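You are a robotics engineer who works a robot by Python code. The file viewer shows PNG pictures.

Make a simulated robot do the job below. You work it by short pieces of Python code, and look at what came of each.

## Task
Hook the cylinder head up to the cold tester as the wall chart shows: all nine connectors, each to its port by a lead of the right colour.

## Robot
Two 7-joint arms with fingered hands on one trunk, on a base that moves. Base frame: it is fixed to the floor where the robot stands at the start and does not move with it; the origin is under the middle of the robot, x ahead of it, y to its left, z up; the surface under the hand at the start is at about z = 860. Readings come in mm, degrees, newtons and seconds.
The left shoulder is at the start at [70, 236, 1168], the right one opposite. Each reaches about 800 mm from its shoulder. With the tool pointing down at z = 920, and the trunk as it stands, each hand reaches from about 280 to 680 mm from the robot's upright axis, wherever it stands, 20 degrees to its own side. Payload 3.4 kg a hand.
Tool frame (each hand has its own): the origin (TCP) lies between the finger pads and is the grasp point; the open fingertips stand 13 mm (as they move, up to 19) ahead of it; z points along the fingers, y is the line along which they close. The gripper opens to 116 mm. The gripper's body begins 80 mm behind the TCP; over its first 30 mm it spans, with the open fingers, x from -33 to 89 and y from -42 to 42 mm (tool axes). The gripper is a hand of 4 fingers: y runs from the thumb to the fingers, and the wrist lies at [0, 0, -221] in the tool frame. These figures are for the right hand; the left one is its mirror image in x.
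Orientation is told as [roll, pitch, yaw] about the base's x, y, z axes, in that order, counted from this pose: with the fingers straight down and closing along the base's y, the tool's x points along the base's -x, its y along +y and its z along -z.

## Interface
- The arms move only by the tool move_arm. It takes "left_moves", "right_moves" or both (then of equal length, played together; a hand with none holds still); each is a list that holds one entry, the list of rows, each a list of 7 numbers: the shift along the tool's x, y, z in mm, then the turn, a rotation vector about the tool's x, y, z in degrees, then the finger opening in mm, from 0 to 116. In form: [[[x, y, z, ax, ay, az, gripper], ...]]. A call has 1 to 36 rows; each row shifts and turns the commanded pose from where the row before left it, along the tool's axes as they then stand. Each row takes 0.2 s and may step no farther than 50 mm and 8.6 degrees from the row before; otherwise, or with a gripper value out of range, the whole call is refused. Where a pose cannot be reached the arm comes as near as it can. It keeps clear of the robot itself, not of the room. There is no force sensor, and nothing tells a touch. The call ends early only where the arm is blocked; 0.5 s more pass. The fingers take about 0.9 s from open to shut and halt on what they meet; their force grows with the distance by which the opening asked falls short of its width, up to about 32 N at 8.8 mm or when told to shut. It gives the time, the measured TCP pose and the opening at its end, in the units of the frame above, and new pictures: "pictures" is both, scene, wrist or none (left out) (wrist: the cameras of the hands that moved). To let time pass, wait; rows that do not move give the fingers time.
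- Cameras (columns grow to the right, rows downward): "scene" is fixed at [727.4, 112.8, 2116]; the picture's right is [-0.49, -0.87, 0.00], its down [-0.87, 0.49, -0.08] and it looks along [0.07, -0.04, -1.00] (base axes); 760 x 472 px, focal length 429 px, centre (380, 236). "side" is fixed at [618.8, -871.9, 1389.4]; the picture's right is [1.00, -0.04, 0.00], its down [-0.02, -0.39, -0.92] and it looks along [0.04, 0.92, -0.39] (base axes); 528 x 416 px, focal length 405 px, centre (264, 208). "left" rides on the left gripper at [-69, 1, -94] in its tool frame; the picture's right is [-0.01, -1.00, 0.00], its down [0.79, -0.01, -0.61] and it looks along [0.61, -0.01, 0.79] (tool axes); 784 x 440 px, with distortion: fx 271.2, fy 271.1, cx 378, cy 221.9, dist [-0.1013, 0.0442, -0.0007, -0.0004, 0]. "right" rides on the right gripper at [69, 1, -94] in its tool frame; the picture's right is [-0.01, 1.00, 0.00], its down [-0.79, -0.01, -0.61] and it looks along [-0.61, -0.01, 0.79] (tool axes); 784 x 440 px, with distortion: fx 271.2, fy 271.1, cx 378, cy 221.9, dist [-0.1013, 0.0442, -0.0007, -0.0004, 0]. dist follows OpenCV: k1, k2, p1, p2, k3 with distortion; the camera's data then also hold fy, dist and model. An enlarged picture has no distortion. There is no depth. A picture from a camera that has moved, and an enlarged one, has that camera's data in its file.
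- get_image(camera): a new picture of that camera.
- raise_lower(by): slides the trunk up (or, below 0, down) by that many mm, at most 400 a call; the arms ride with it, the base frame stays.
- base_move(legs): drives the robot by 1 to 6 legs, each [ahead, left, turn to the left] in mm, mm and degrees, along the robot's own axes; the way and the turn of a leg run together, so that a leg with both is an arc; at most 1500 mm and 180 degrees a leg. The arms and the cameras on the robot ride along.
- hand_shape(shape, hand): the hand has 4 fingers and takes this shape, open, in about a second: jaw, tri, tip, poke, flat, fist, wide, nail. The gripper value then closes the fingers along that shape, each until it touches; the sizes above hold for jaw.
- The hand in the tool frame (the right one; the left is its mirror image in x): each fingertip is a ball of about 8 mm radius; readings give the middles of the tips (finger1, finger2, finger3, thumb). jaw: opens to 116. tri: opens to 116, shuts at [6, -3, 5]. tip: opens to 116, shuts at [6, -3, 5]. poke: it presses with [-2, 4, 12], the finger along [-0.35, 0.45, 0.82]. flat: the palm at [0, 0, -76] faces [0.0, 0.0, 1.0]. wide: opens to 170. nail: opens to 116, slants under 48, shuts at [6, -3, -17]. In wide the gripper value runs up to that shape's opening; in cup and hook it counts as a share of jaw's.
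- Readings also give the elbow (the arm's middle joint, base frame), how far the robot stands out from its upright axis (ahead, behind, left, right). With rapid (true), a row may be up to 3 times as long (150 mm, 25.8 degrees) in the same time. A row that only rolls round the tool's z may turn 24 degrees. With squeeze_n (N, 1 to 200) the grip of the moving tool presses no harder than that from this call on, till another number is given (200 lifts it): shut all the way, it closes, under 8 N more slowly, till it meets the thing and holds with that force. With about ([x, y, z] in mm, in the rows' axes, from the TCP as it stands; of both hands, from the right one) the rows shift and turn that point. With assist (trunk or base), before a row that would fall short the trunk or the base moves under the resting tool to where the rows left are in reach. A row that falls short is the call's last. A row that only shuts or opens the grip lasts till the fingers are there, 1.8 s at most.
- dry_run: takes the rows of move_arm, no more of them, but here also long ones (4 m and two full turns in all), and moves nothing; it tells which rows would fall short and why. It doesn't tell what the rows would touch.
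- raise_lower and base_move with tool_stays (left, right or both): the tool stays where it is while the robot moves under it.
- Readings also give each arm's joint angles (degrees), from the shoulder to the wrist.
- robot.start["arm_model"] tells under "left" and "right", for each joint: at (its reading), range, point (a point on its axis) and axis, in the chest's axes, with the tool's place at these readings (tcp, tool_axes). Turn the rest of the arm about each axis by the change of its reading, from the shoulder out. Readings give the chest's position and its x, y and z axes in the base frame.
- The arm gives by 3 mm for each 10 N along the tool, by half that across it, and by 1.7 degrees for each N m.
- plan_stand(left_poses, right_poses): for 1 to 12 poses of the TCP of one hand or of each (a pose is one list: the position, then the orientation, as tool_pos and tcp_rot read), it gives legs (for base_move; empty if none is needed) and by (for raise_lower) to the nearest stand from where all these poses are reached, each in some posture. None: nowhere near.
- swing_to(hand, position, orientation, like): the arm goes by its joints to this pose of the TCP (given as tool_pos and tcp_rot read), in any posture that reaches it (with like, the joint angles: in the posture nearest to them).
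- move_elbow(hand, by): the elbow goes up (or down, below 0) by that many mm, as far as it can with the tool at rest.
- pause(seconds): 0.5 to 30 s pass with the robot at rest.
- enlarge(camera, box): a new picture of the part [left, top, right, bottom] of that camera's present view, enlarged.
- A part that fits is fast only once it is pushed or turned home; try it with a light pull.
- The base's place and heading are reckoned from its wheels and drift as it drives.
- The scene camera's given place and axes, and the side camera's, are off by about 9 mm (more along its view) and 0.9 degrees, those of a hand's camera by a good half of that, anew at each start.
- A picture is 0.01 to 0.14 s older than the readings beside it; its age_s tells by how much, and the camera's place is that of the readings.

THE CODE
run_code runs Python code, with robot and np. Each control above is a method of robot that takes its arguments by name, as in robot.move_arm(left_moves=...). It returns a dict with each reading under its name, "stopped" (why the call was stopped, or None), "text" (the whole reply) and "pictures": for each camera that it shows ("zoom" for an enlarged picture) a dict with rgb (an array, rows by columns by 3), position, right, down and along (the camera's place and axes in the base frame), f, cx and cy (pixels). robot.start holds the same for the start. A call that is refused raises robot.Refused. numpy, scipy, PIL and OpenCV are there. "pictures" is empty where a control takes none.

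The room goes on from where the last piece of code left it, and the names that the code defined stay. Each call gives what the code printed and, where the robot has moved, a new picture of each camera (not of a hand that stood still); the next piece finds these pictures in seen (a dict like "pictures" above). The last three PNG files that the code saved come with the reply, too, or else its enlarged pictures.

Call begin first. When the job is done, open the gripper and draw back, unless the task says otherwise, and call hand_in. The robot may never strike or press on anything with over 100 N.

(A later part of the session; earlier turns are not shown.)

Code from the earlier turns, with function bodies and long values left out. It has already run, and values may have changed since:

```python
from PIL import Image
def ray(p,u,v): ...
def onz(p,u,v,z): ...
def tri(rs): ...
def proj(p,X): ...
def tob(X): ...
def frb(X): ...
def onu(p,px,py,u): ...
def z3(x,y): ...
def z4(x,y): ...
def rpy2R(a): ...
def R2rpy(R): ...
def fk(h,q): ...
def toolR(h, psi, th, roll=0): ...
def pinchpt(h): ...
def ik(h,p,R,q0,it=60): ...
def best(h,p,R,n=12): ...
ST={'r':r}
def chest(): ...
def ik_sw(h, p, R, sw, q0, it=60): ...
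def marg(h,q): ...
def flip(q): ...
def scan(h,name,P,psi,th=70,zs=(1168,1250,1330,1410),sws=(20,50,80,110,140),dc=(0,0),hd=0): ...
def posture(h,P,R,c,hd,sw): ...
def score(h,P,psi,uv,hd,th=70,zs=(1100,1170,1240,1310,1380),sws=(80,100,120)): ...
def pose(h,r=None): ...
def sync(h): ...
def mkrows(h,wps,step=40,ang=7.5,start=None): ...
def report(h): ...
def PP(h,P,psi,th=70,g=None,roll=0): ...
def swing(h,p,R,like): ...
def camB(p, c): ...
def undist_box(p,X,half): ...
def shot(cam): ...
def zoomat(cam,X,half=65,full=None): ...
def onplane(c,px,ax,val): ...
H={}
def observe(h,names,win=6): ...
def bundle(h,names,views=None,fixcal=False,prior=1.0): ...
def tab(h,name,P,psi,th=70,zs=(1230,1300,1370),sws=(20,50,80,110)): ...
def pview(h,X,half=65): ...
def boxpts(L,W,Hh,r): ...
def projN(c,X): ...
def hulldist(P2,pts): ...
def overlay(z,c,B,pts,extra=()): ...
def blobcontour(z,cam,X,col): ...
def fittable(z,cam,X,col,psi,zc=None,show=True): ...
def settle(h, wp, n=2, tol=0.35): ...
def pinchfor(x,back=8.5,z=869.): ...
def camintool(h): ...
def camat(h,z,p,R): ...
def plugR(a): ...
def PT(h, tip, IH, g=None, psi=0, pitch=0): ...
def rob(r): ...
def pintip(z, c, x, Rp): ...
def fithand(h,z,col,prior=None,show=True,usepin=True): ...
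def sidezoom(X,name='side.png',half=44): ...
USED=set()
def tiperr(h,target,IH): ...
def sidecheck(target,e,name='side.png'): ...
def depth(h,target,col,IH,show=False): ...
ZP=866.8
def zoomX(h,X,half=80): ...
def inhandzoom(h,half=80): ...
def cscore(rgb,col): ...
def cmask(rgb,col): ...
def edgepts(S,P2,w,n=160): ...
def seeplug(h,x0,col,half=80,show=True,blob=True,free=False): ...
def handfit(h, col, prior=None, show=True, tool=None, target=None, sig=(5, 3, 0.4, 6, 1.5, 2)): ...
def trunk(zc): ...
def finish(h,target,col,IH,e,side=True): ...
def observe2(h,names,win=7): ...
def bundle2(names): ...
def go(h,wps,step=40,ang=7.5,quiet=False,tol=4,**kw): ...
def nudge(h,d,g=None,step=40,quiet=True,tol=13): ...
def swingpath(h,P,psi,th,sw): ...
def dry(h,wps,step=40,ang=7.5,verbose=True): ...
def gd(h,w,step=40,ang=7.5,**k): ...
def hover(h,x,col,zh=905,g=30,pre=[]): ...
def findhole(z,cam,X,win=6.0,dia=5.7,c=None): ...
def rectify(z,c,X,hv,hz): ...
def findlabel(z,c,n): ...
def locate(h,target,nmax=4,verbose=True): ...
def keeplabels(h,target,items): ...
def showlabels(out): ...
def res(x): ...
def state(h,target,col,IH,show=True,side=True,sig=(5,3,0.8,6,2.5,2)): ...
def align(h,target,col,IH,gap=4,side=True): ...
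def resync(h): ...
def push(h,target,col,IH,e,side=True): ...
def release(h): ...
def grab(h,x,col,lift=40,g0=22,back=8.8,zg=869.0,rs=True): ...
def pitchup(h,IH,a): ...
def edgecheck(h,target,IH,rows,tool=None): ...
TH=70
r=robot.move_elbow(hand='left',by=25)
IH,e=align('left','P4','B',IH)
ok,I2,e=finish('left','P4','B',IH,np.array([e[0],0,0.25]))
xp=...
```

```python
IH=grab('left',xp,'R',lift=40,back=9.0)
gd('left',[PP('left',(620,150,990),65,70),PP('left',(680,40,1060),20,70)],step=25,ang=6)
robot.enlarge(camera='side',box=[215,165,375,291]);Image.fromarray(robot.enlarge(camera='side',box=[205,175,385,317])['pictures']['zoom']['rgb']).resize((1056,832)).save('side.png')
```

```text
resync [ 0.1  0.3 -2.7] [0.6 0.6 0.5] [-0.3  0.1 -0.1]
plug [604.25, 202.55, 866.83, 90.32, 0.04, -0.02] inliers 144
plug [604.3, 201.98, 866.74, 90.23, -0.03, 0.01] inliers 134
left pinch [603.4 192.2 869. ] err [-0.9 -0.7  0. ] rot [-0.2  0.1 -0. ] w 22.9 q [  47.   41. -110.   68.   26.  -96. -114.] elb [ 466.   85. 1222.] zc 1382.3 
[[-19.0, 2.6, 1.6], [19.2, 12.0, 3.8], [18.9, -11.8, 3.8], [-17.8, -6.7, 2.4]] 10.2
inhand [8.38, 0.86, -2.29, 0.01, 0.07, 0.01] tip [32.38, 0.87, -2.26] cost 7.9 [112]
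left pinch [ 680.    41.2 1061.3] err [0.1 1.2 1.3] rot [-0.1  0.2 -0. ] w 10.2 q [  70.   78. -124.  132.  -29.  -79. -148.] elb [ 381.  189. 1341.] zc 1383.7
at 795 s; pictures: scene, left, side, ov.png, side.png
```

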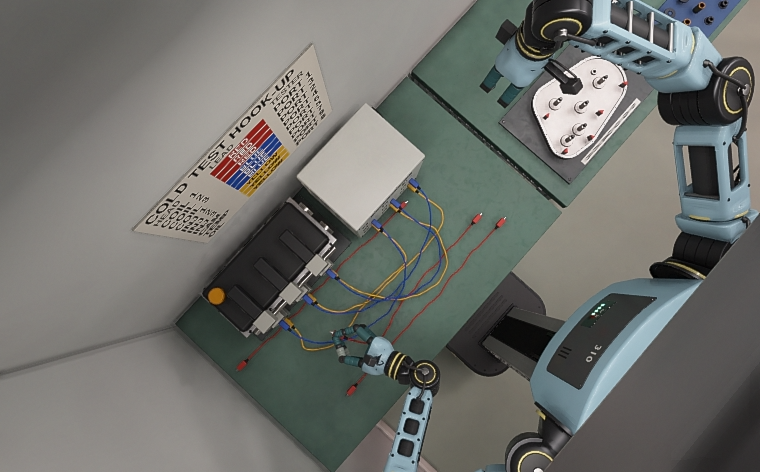

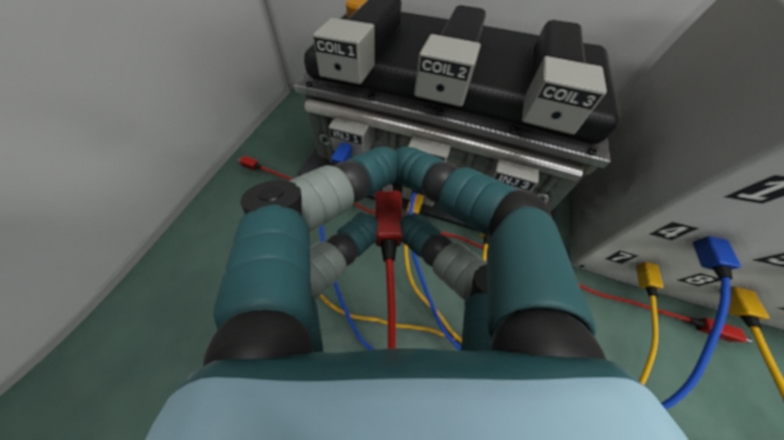

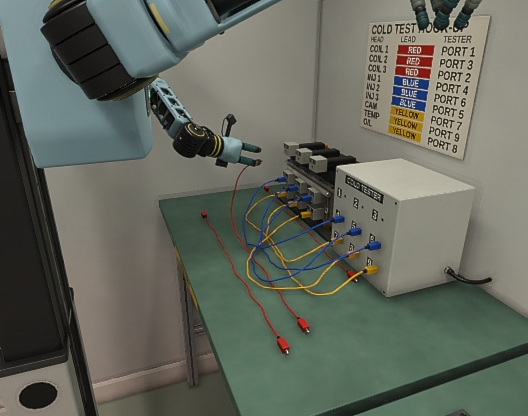

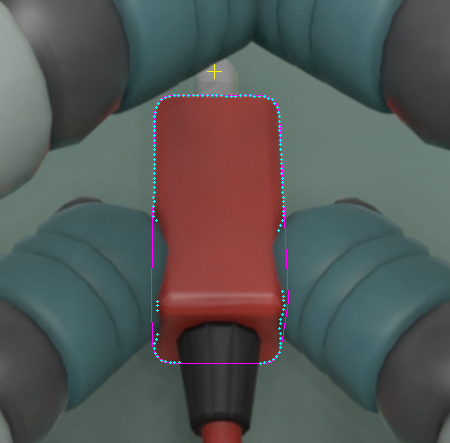

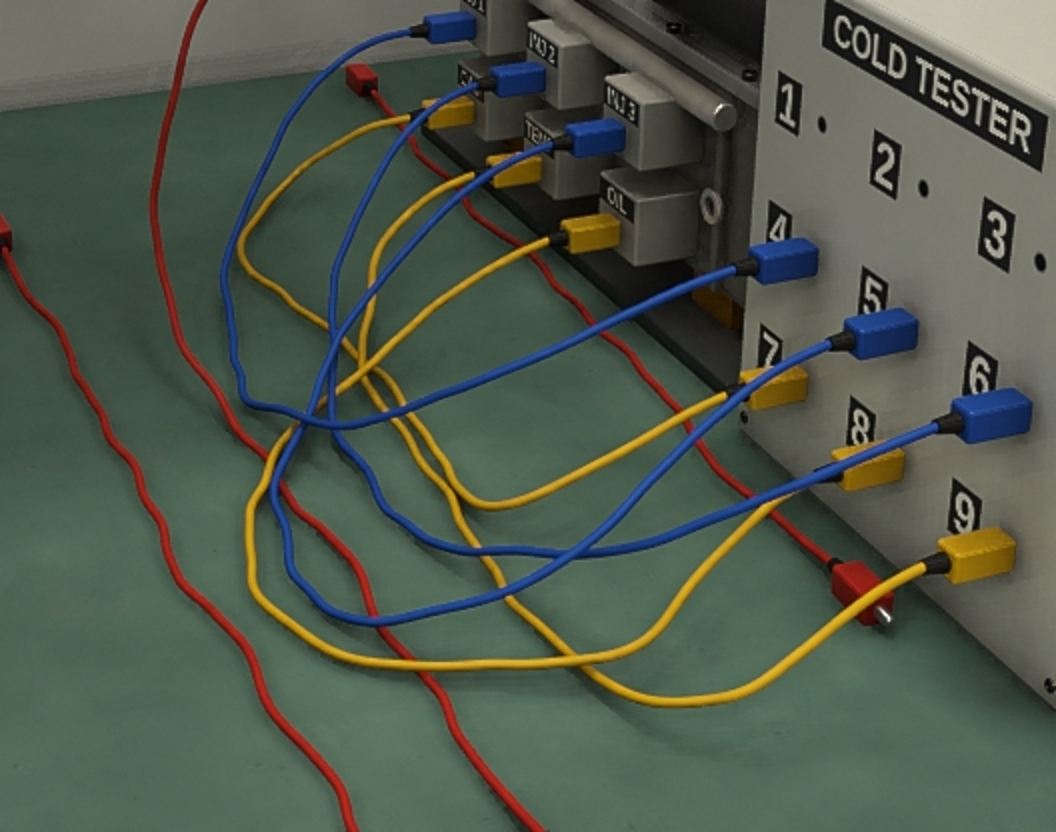

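```python
import inspect
print(IH, TH, USED)
print({k:np.round(v,1) for k,v in H.items()})
from PIL import Image
for c in ['scene','side','left']:
    r=robot.get_image(camera=c)
    Image.fromarray(r['pictures'][c]['rgb']).save(f'now_{c}.png')
```

```text
{'x': array([ 8.4,  0.9, -2.3,  0. ,  0.1,  0. ]), 'tip': array([10. ,  0.9, 36.2]), 'R': array([[-0.3, -0. , -0.9],
       [ 0. ,  1. , -0. ],
       [ 0.9, -0. , -0.3]])} 70 {'P9', 'P7', 'CAM', 'I2', 'P5', 'TEMP', 'P4', 'P6', 'I3', 'P8', 'OIL', 'I1'}
{'C1': array([ 821.8,  136. , 1056.7]), 'C2': array([ 821.7,   45.3, 1056.5]), 'C3': array([ 821.5,  -45.2, 1056.3]), 'I1': array([821.5, 136.2, 963.1]), 'I2': array([821.2,  45.6, 963. ]), 'I3': array([821.2, -45.1, 962.6]), 'CAM': array([821.3, 136.4, 912.3]), 'TEMP': array([821.1,  45.7, 912.1]), 'OIL': array([821. , -44.9, 911.9]), 'P1': array([ 821.1, -224.2, 1033.3]), 'P2': array([ 821. , -298.1, 1033. ]), 'P3': array([ 821. , -372.1, 1032.8]), 'P4': array([ 821. , -224. ,  973.9]), 'P5': array([ 820.9, -298. ,  973.7]), 'P6': array([ 820.9, -372. ,  973.5]), 'P7': array([ 820.9, -223.8,  914.6]), 'P8': array([ 820.7, -297.8,  914.4]), 'P9': array([ 820.7, -371.9,  914.1])}
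at 797 s; pictures: now_scene.png, now_side.png, now_left.png
```

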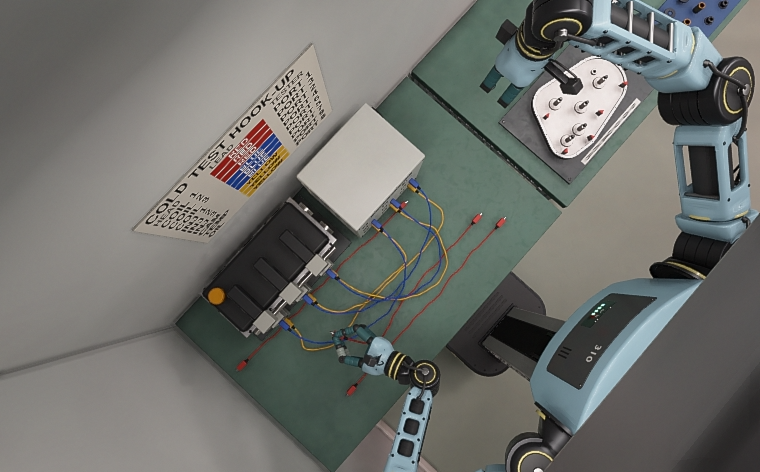

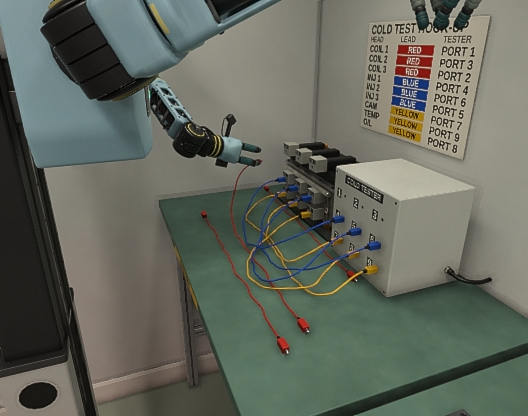

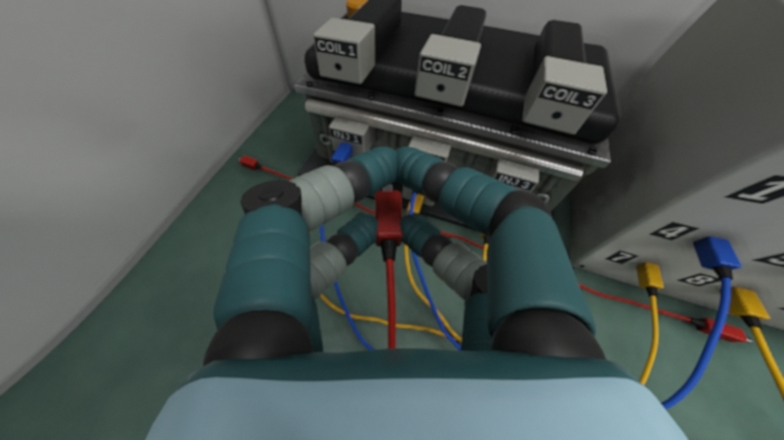

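```python
gd('left',[PP('left',(735,-35,1070),3,70),PT('left',H['C3']+[-35,0,5],IH)],step=25,ang=6)
IH,e=align('left','C3','R',IH)
```

```text
left pinch [ 752.2  -46.1 1062.7] err [-2.   0.1 -0.9] rot [-0.   0.   0.2] w 10.2 q [  73.   69. -120.  124.  -28.  -60. -154.] elb [ 424.  174. 1333.] zc 1383.1 
locate ['C3', 'LC3', 'C2', 'LC2', 'C1', 'LC1'] [2.82, 0.52, -1.41, 0.24, 0.03, 0.06] cost 8.9
inhand [7.21, 1.05, -0.3, -0.33, 2.53, 0.72] tip [31.18, 0.91, 0.76] cost 21.7 [104, 42]
   tip-hole [-35.34, 0.69, 5.72] yaw -0.2 pitch 2.4 lag [-0.9 -0.5  2.3]
inhand [7.81, 0.96, -1.09, 0.28, 3.1, 0.8] tip [31.77, 1.08, 0.21] cost 18.6 [107, 39]
   tip-hole [-11.82, -0.61, 1.5] yaw 0.8 pitch 0.4 lag [0.4 0.3 0.1]
inhand [7.91, 0.95, -0.94, 0.23, 1.46, 0.72] tip [31.9, 1.04, -0.33] cost 21.4 [104, 39]
   tip-hole [-4.09, 0.04, -0.71] yaw 0.6 pitch -1.2 lag [0.6 0.2 0.4]
left pinch [ 785.2  -45.8 1057.3] err [-1.   0.5 -0.5] rot [-0.1  0.2  0.2] w 10.2 q [  75.   65. -118.  118.  -21.  -56. -156.] elb [ 440.  161. 1337.] zc 1383.1
at 810 s; pictures: scene, left, side, ov.png
```

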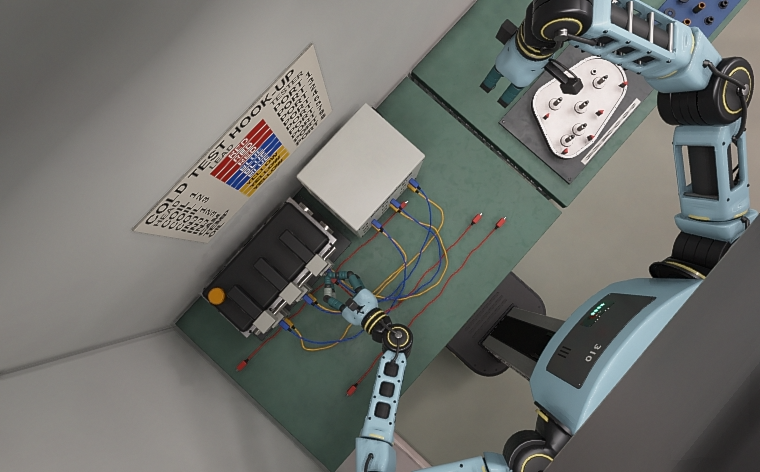

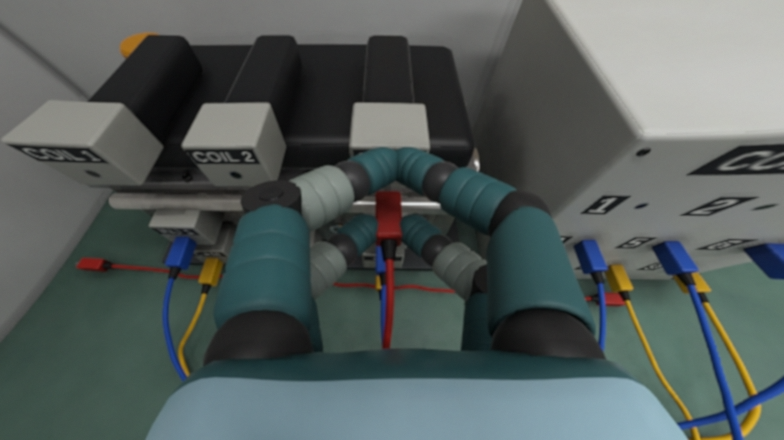

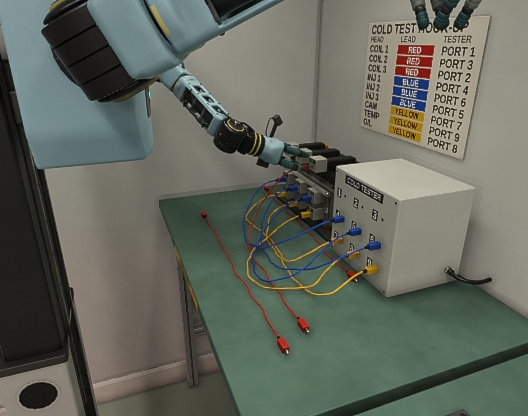

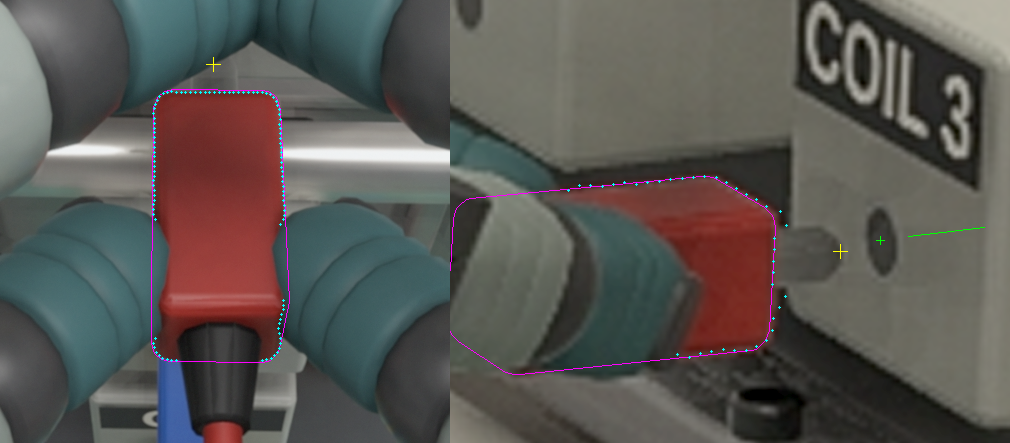

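```python
p,R=locate('left','C3')
IH,e=state('left','C3','R',IH)
```

```text
locate ['C2', 'LC2', 'C1', 'LC1', 'LI1'] [0.71, -0.47, 0.09, -0.12, 0.08, 0.05] cost 0.7
inhand [7.87, 0.95, -0.99, 0.2, 1.13, 0.72] tip [31.87, 1.04, -0.51] cost 16.8 [106, 39]
   tip-hole [-3.88, 0.2, -0.81] yaw 0.7 pitch -1.6 lag [0.4 0.  0.3]
at 814 s; pictures: ov.png
```

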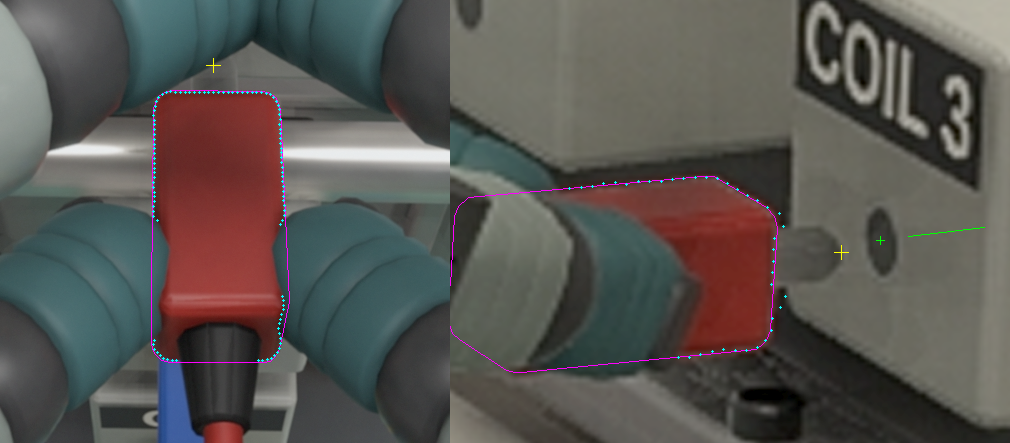

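```python
pitchup('left',IH,2.0)
IH,e=state('left','C3','R',IH)
edgecheck('left','C3',IH,[20])
if np.abs(e[1:]).max()<1.3:
    ok,IH2,e=finish('left','C3','R',IH,e)
```

```text
inhand [7.84, 0.96, -0.98, 0.2, 1.8, 0.79] tip [31.83, 1.05, -0.22] cost 18.9 [106, 40]
   tip-hole [-3.92, 0.1, -0.08] yaw 0.7 pitch 1.2 lag [ 0.4  0.1 -0.1]
row 20 edges [20.54, -20.64] centre -0.05 tip rel. centre 0.2
inhand [7.71, 0.84, -1.06, -0.25, 2.36, 0.86] tip [31.69, 0.74, -0.07] cost 13.1 [105, 40]
   tip-hole [2.33, -0.13, -0.1] yaw 0.2 pitch 1.7 lag [ 1.4 -0.1  0.2]
inhand [7.1, 0.88, -0.89, 0.11, 1.77, 0.84] tip [31.09, 0.93, -0.15] cost 14.2 [107, 39]
   tip-hole [5.11, -0.19, -0.27] yaw 0.6 pitch 0.9 lag [4.  0.2 0.4]
inhand [6.79, 0.95, -0.79, 0.19, 1.85, 0.86] tip [30.77, 1.03, -0.01] cost 14.9 [106, 39]
   tip-hole [6.33, -0.16, -0.32] yaw 0.6 pitch 0.9 lag [6.4 0.3 0.8]
inhand [7.0, 0.88, -0.89, -0.38, 0.33, 0.16] tip [31.0, 0.72, -0.75] cost 14.0 [105, 39]
   tip-hole [10.28, -0.21, -0.43] yaw 0.1 pitch -0.6 lag [ 5.2 -0.   0.3]
inhand [8.15, 0.94, -1.01, -0.46, 1.12, 0.6] tip [32.15, 0.74, -0.54] cost 14.2 [106, 41]
   tip-hole [10.21, -0.2, -0.37] yaw -0.1 pitch 0.6 lag [-1.  -0.   0.3]
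HOME
left pinch [ 741.5  -46.1 1118.3] err [-1.4  0.3  1.2] rot [-0.3  0.1  0. ] w 25.7 q [  81.   76. -119.  134.  -19.  -60. -163.] elb [ 395.  188. 1354.] zc 1382.5
at 848 s; pictures: scene, left, side, m.png, ov.png
```

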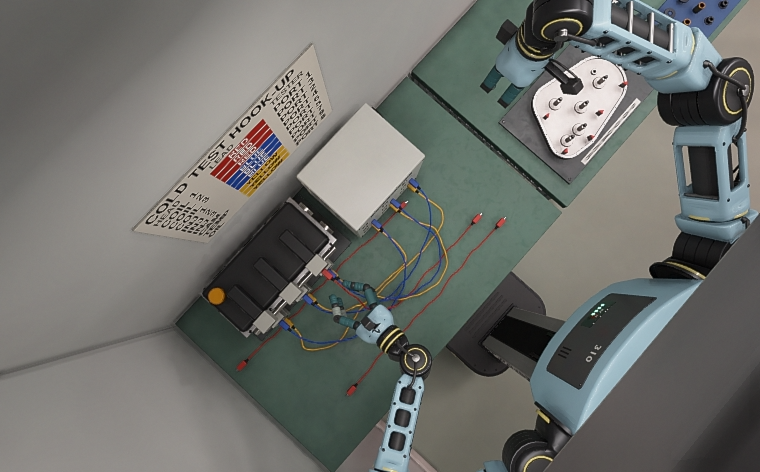

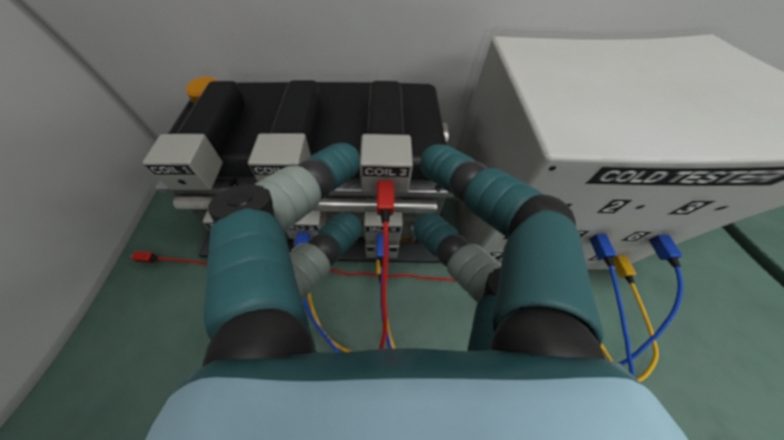

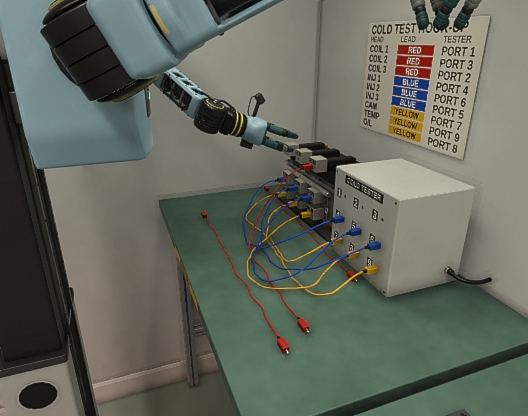

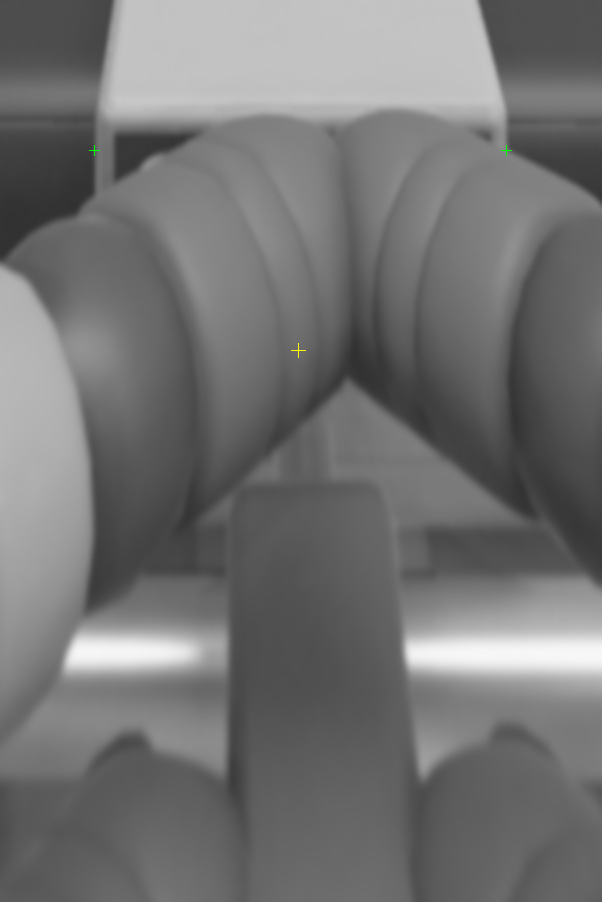

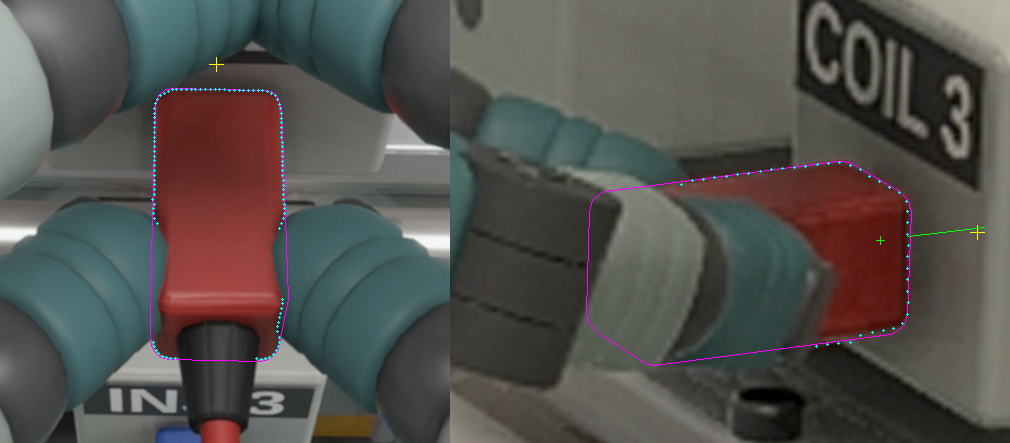

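```python
gd('left',[PP('left',(745,-120,1135),-3,72,30),PP('left',(700,-260,1150),-25,80,30)],step=35)
trunk(1290)
xp=hover('left',[610,-440,ZP,-90],'R',zh=915,pre=[PP('left',(660,-320,1030),-45,85,30),PP('left',(635,-400,965),-85,85,30)])
```

```text
left pinch [ 699.  -258.1 1151. ] err [-1.   1.9  1. ] rot [-0.1  0.   0. ] w 29.6 q [  77.   49. -119.  136.  -32.  -69. -163.] elb [ 504.  117. 1326.] zc 1382.9 
left pinch [ 698.8 -260.5 1058.7] err [-1.1 -0.5  1.6] rot [-0.1  0.   0.2] w 29.6 q [  76.   48. -119.  136.  -33.  -69. -163.] elb [ 503.  115. 1233.] zc 1293.5 
right pinch [ 789.8 -514.3 1316. ] err [ 0.2 -0.5  0.8] rot [-0.1 -0.1 -0.1] w 13.9 q [117.  30. -87.  64. -75. 115. 128.] elb [ 536. -657. 1410.] zc 1293.5 
left pinch [ 608.6 -432.4  916.2] err [-1.5 -0.9  1.2] rot [-0.1 -0.  -0. ] w 29.7 q [  79.   19. -130.   95. -115.  -22.  -85.] elb [ 569.   -7. 1217.] zc 1288.6 
plug [609.69, -442.68, 866.74, -90.26, -0.02, 0.07] inliers 143
at 855 s; pictures: scene, right, left, side, ov.png
```

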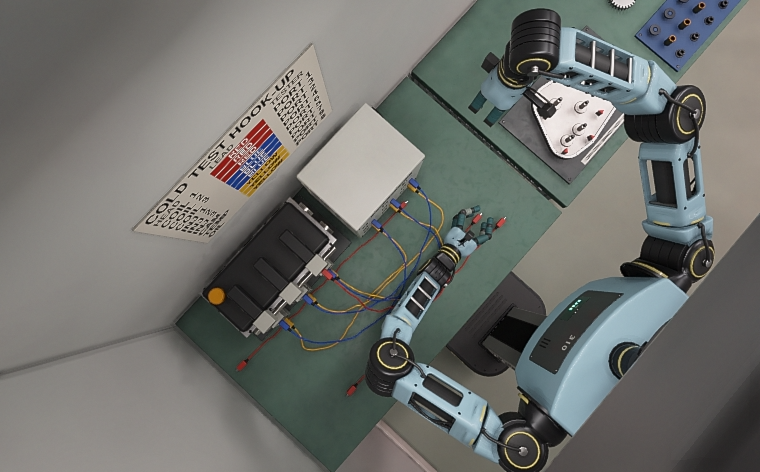

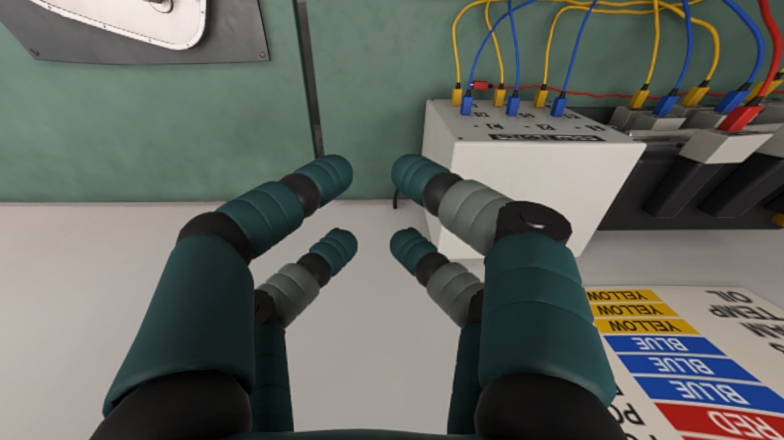

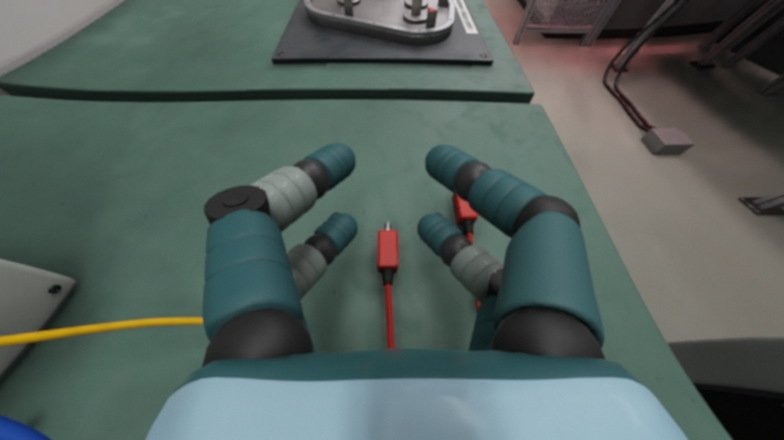

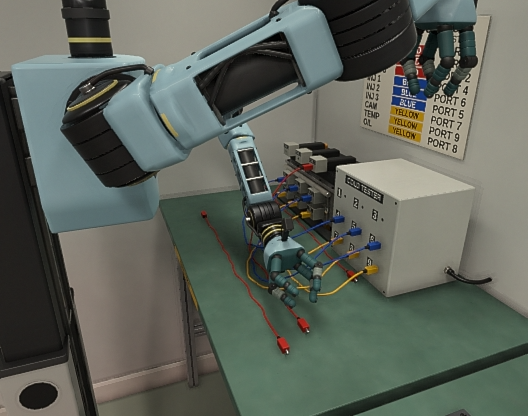

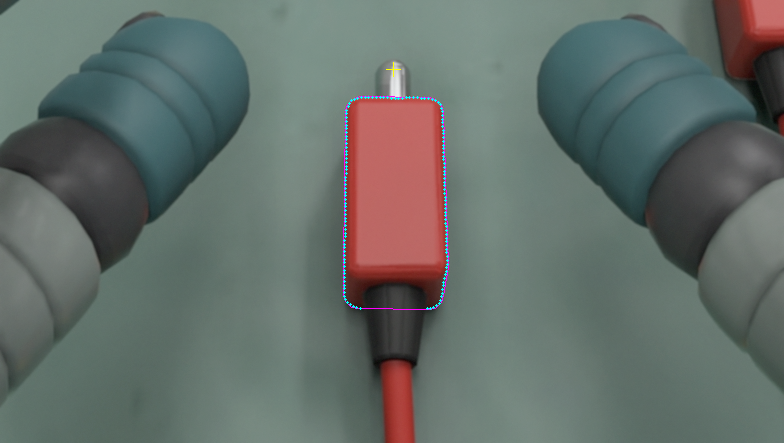

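```python
ST['r']=robot.move_elbow(hand='left',by=25);report('left')
IH=grab('left',xp,'R',40,back=9.2)
```

```text
left pinch [ 608.2 -432.5  915.8] err [-1.8 -1.   0.8] rot [-0.1  0.   0. ] w 29.7 q [  84.   13. -138.   95. -103.  -29.  -91.] elb [ 578.  -29. 1245.] zc 1292.7 
resync [-0.7  0.   0.9] [0.6 0.3 0.7] [ 0.1 -0.   0.3]
plug [608.15, -443.4, 866.76, -90.52, -0.01, 0.09] inliers 144
plug [608.29, -443.48, 866.72, -90.22, -0.06, 0.06] inliers 143
left pinch [ 609.3 -434.   868.1] err [ 0.9  0.3 -0.9] rot [ 0.1  0.  -0.2] w 22.7 q [  72.   14. -132.   84. -121.  -26.  -82.] elb [ 563.  -27. 1192.] zc 1291.9 
[[-18.9, 3.7, 1.2], [19.4, 10.8, 4.0], [19.2, -13.2, 3.5], [-17.9, -7.4, 2.4]] 9.5
inhand [8.6, 0.39, -2.0, -0.27, 1.05, -0.2] tip [32.59, 0.28, -1.56] cost 8.9 [114]
at 866 s; pictures: scene, left, side, ov.png
```

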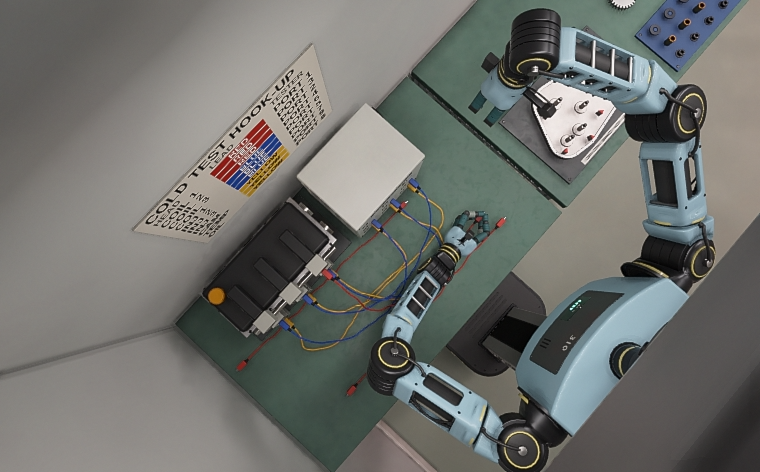

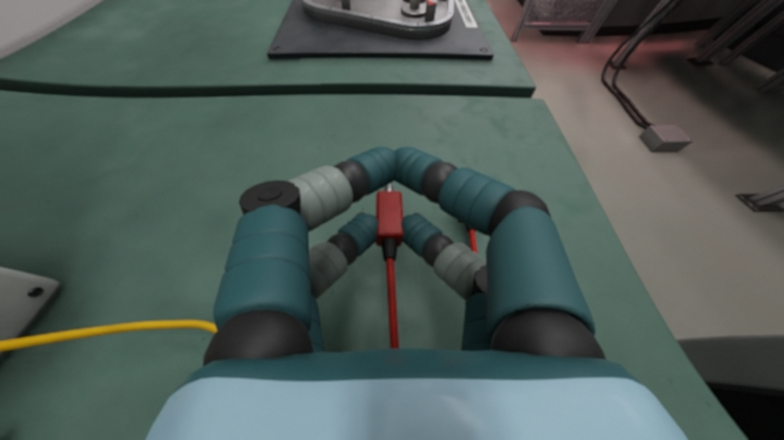

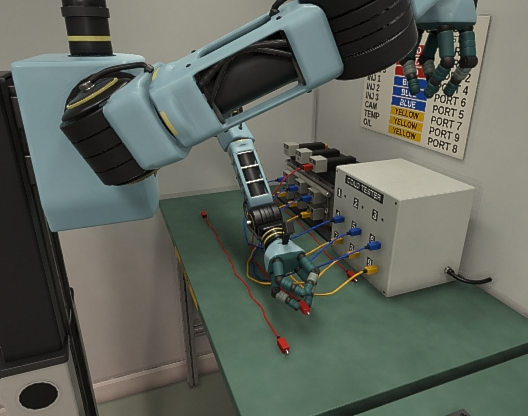

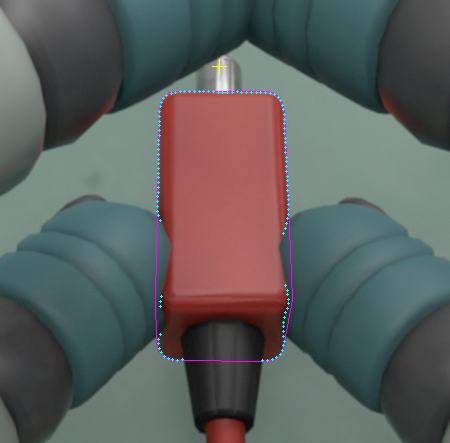

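```python
gd('left',[PP('left',(625,-400,950),-85,88),PP('left',(620,-385,1000),-58,88)],step=25,ang=6)
trunk(1340)
IH=handfit('left','R',IH['x'])
```

```text
left pinch [ 619.9 -384.3  999.2] err [ 0.   0.8 -0.8] rot [-0.   0.4 -0.1] w 10.2 q [  49.   42. -104.  119.  -73.  -34. -151.] elb [ 474.   91. 1140.] zc 1290.7 
left pinch [ 620.3 -385.  1049.5] err [0.4 0.1 0.2] rot [-0.2  0.2 -0.2] w 10.2 q [  50.   42. -105.  119.  -73.  -34. -150.] elb [ 476.   89. 1189.] zc 1340.5 
right pinch [ 791.1 -515.  1362.4] err [ 1.5 -1.1 -2.1] rot [-0.1 -0.1 -0.1] w 13.9 q [117.  30. -87.  63. -76. 115. 127.] elb [ 535. -658. 1457.] zc 1340.5 
inhand [8.88, 0.39, -1.77, -0.61, 1.63, -0.05] tip [32.86, 0.13, -1.09] cost 11.6 [108]
at 870 s; pictures: scene, right, left, side, ov.png
```

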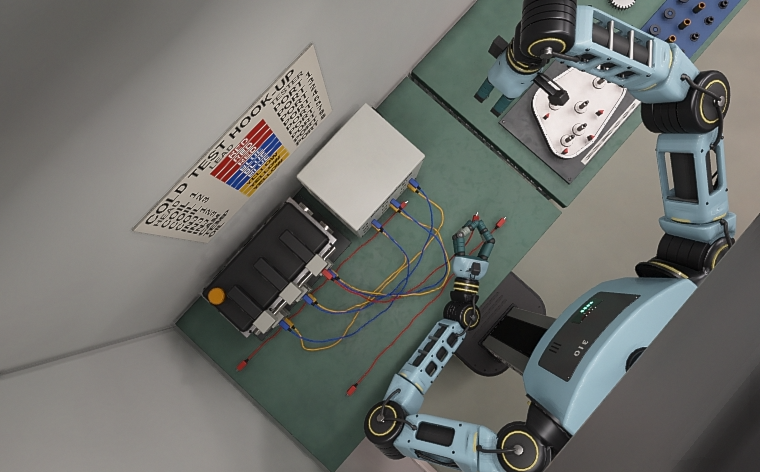

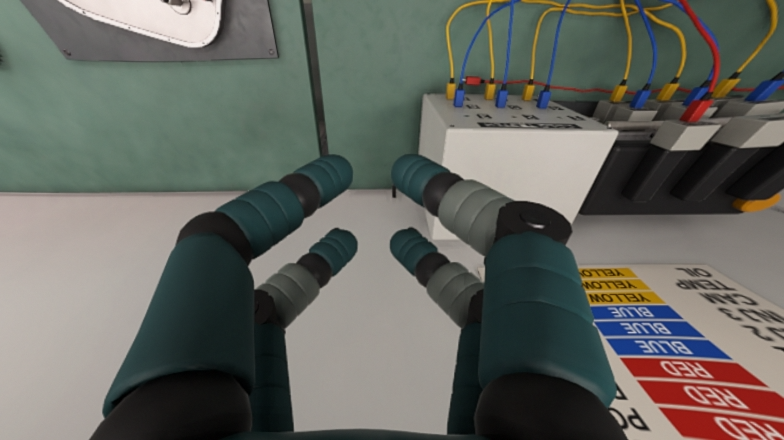

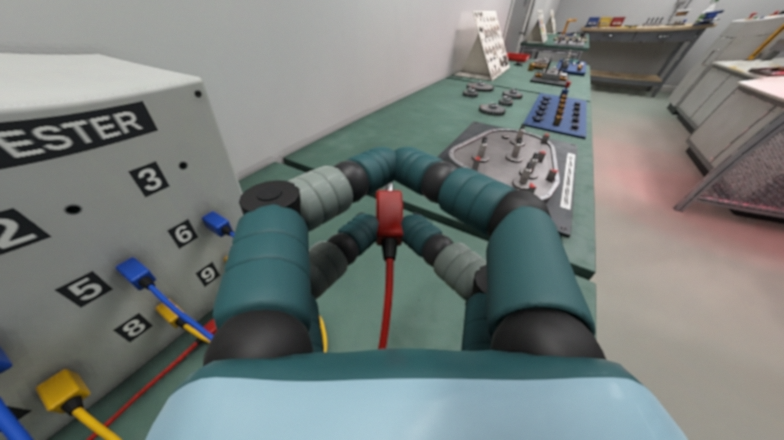

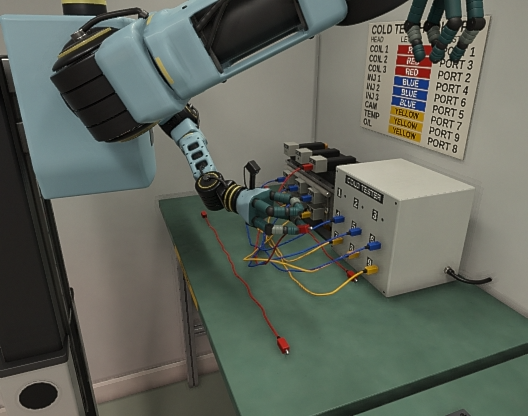

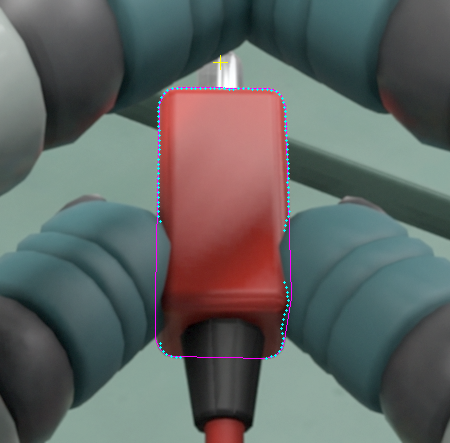

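```python
gd('left',[PP('left',(670,-335,1055),-32,88),PP('left',(725,-298,1055),-8,85),PT('left',H['P2']+[-35,0,6],IH)],step=25,ang=6)
IH,e=align('left','P2','R',IH)
```

```text
left pinch [ 752.4 -298.4 1041.7] err [-0.7  0.3  0.6] rot [-0.3  0.1 -0.2] w 10.2 q [  58.   22.  -97.  110.  -13.  -90. -172.] elb [ 533.    2. 1197.] zc 1341.3 
inhand [7.32, 0.67, 0.51, -1.95, 4.43, -0.27] tip [31.24, -0.14, 2.36] cost 28.6 [103, 47]
   tip-hole [-35.85, 1.23, 8.9] yaw -1.4 pitch 2.8 lag [-0.7 -1.7  0.6]
inhand [7.58, 0.58, 0.22, -0.89, 4.18, 0.85] tip [31.51, 0.21, 1.97] cost 25.2 [103, 43]
   tip-hole [-10.47, 0.32, -0.19] yaw 1.1 pitch -0.3 lag [-1.  -1.6  0.3]
inhand [7.37, 0.5, 0.39, 0.08, 5.24, 0.7] tip [31.27, 0.54, 2.59] cost 25.6 [94, 43]
   tip-hole [-4.68, 0.54, 0.59] yaw 2.1 pitch 0.7 lag [-0.6 -1.8  0.4]
left pinch [ 784.3 -300.2 1033.8] err [-0.   0.8 -0.1] rot [-0.   0.3  0. ] w 10.2 q [  66.   18. -102.  102.   -3.  -86. -168.] elb [ 554.  -15. 1226.] zc 1339.0
at 875 s; pictures: scene, left, side, ov.png
```

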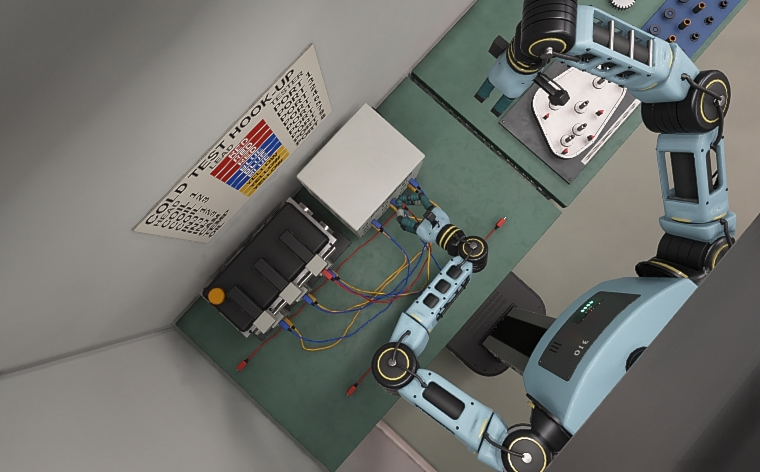

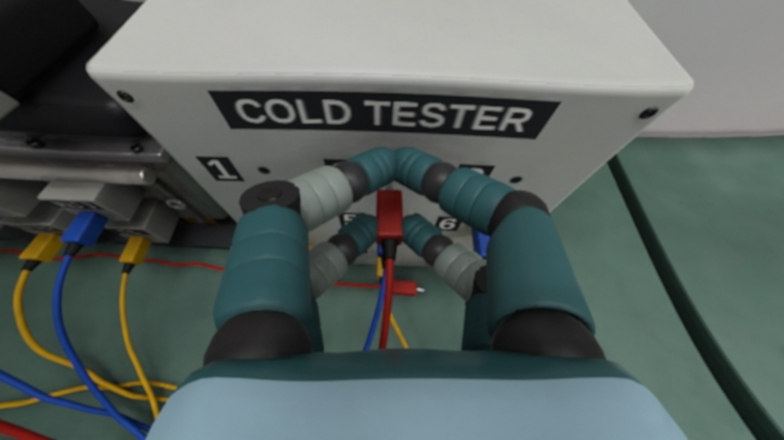

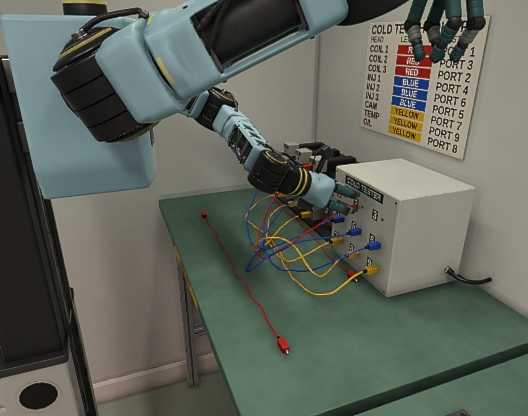

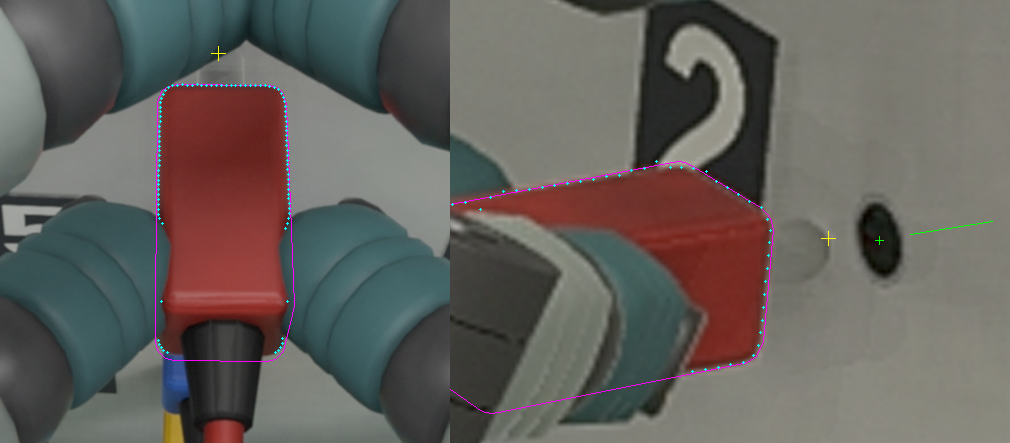

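```python
pitchup('left',IH,3.0)
IH,e=state('left','P2','R',IH)
sidecheck('P2',e)
print(ST['r']['left_fingertips'])
p,R=pose('left');print([(p+R@np.array(f)).round(1) for f in ST['r']['left_fingertips']], p+R@IH['tip'])
```

```text
inhand [7.3, 0.62, 0.55, -2.01, 4.59, -0.56] tip [31.2, -0.22, 2.47] cost 27.0 [103, 46]
   tip-hole [-4.42, -0.38, 0.71] yaw -0.0 pitch 3.1 lag [-0.8 -1.7  0.2]
[[-18.9, 3.7, 1.2], [19.4, 10.8, 4.0], [19.2, -13.2, 3.5], [-17.4, -5.9, 1.3]]
[array([ 794.7, -295.4, 1069.1]), array([ 783. , -288.8, 1032.4]), array([ 783.4, -312.8, 1032.9]), array([ 794.6, -305. , 1067.7])] [ 815.7 -298.8 1034.1]
at 876 s; pictures: scene, left, side, ov.png, side.png
```

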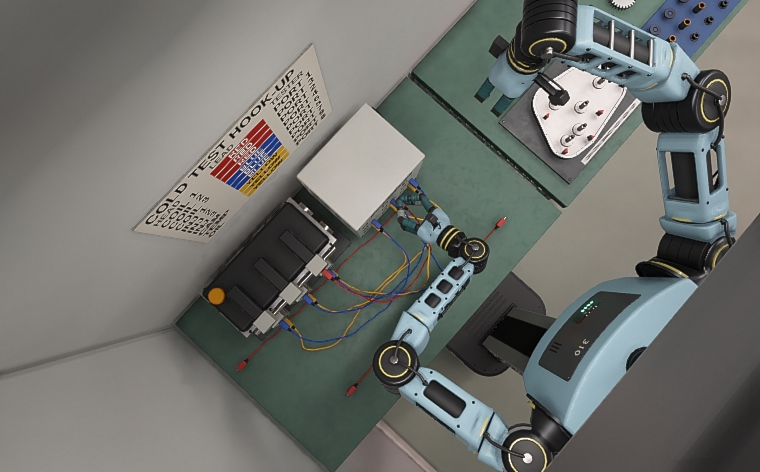

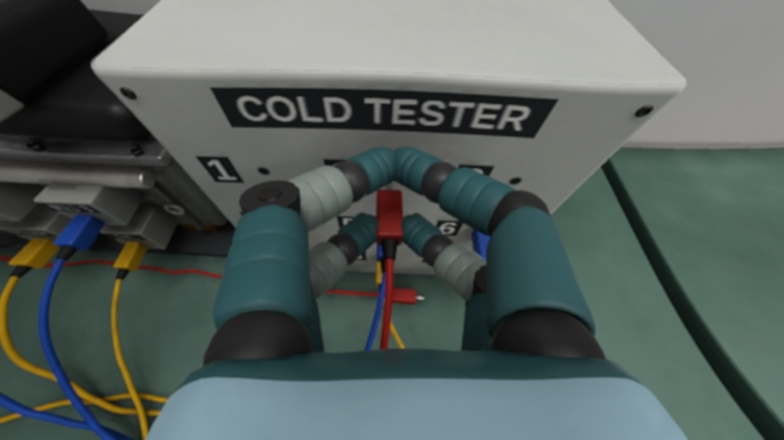

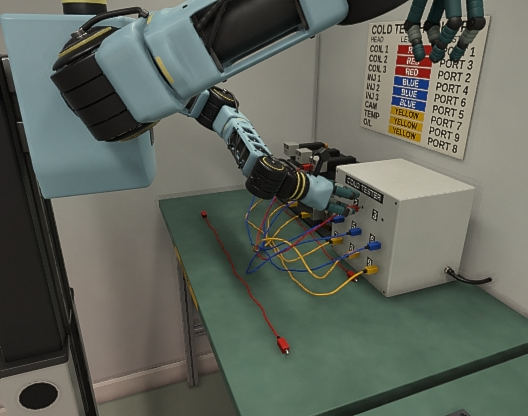

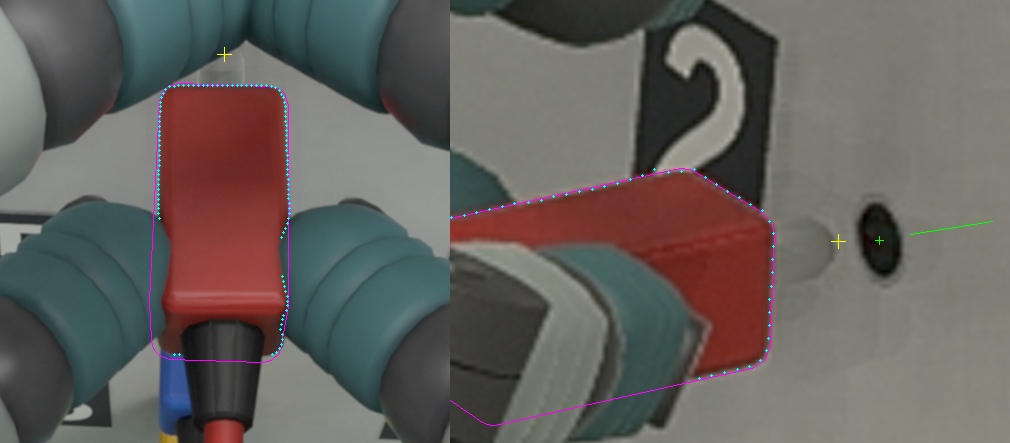

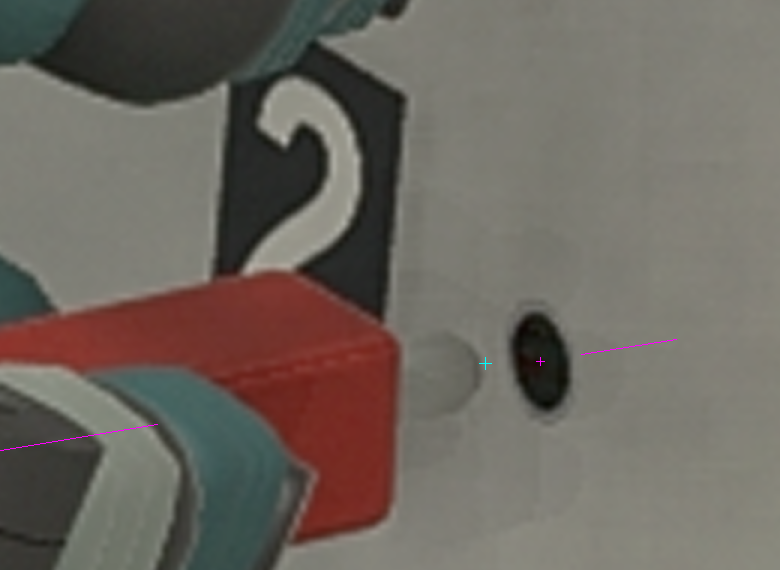

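```python
ok,IH2,e=finish('left','P2','R',IH,np.array([e[0],0.0,0.35]))
```

```text
inhand [7.2, 0.61, 0.45, -0.26, 4.78, 0.96] tip [31.11, 0.5, 2.45] cost 27.1 [95, 45]
   tip-hole [2.06, 0.08, 0.12] yaw 1.6 pitch 3.3 lag [ 0.5 -1.5  0.6]
inhand [6.45, 0.78, 0.65, -1.2, 4.25, -0.19] tip [30.37, 0.28, 2.43] cost 28.0 [97, 44]
   tip-hole [5.01, -0.5, 0.31] yaw 0.8 pitch 2.7 lag [ 2.8 -1.1  0.7]
inhand [6.03, 1.19, 0.61, 0.68, 2.89, 0.67] tip [30.0, 1.47, 1.82] cost 32.6 [105, 44]
   tip-hole [6.59, 0.14, -0.22] yaw 2.6 pitch 1.1 lag [ 4.7 -0.6  0.7]
inhand [6.07, 1.24, 0.56, -0.44, 3.05, -0.21] tip [30.03, 1.05, 1.84] cost 29.0 [98, 44]
   tip-hole [9.47, -0.19, 0.15] yaw 1.5 pitch 1.3 lag [ 4.4 -0.7  0.5]
inhand [6.07, 1.22, 0.59, 0.79, 2.8, 0.63] tip [30.04, 1.55, 1.76] cost 28.8 [96, 44]
   tip-hole [9.63, 0.24, -0.0] yaw 2.7 pitch 1.1 lag [ 5.7 -0.6  0.7]
inhand [5.97, 1.28, 0.54, -0.03, 2.65, -0.41] tip [29.94, 1.27, 1.65] cost 26.2 [96, 44]
   tip-hole [9.79, -0.17, 0.11] yaw 1.8 pitch 1.0 lag [ 7.  -0.5  0.6]
inhand [7.14, 0.65, 0.79, 0.71, 3.35, 0.4] tip [31.1, 0.94, 2.19] cost 28.0 [96, 46]
   tip-hole [9.8, 0.58, -0.11] yaw 2.7 pitch 1.9 lag [-2.4 -1.5  1. ]
HOME
left pinch [ 740.9 -299.8 1091. ] err [-0.7  1.2 -1.5] rot [-0.2  0.1 -0.2] w 26.9 q [  84.   16. -113.  116.    9.  -97. -156.] elb [ 579.  -24. 1301.] zc 1337.4
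at 908 s; pictures: scene, left, side, ov.png
```

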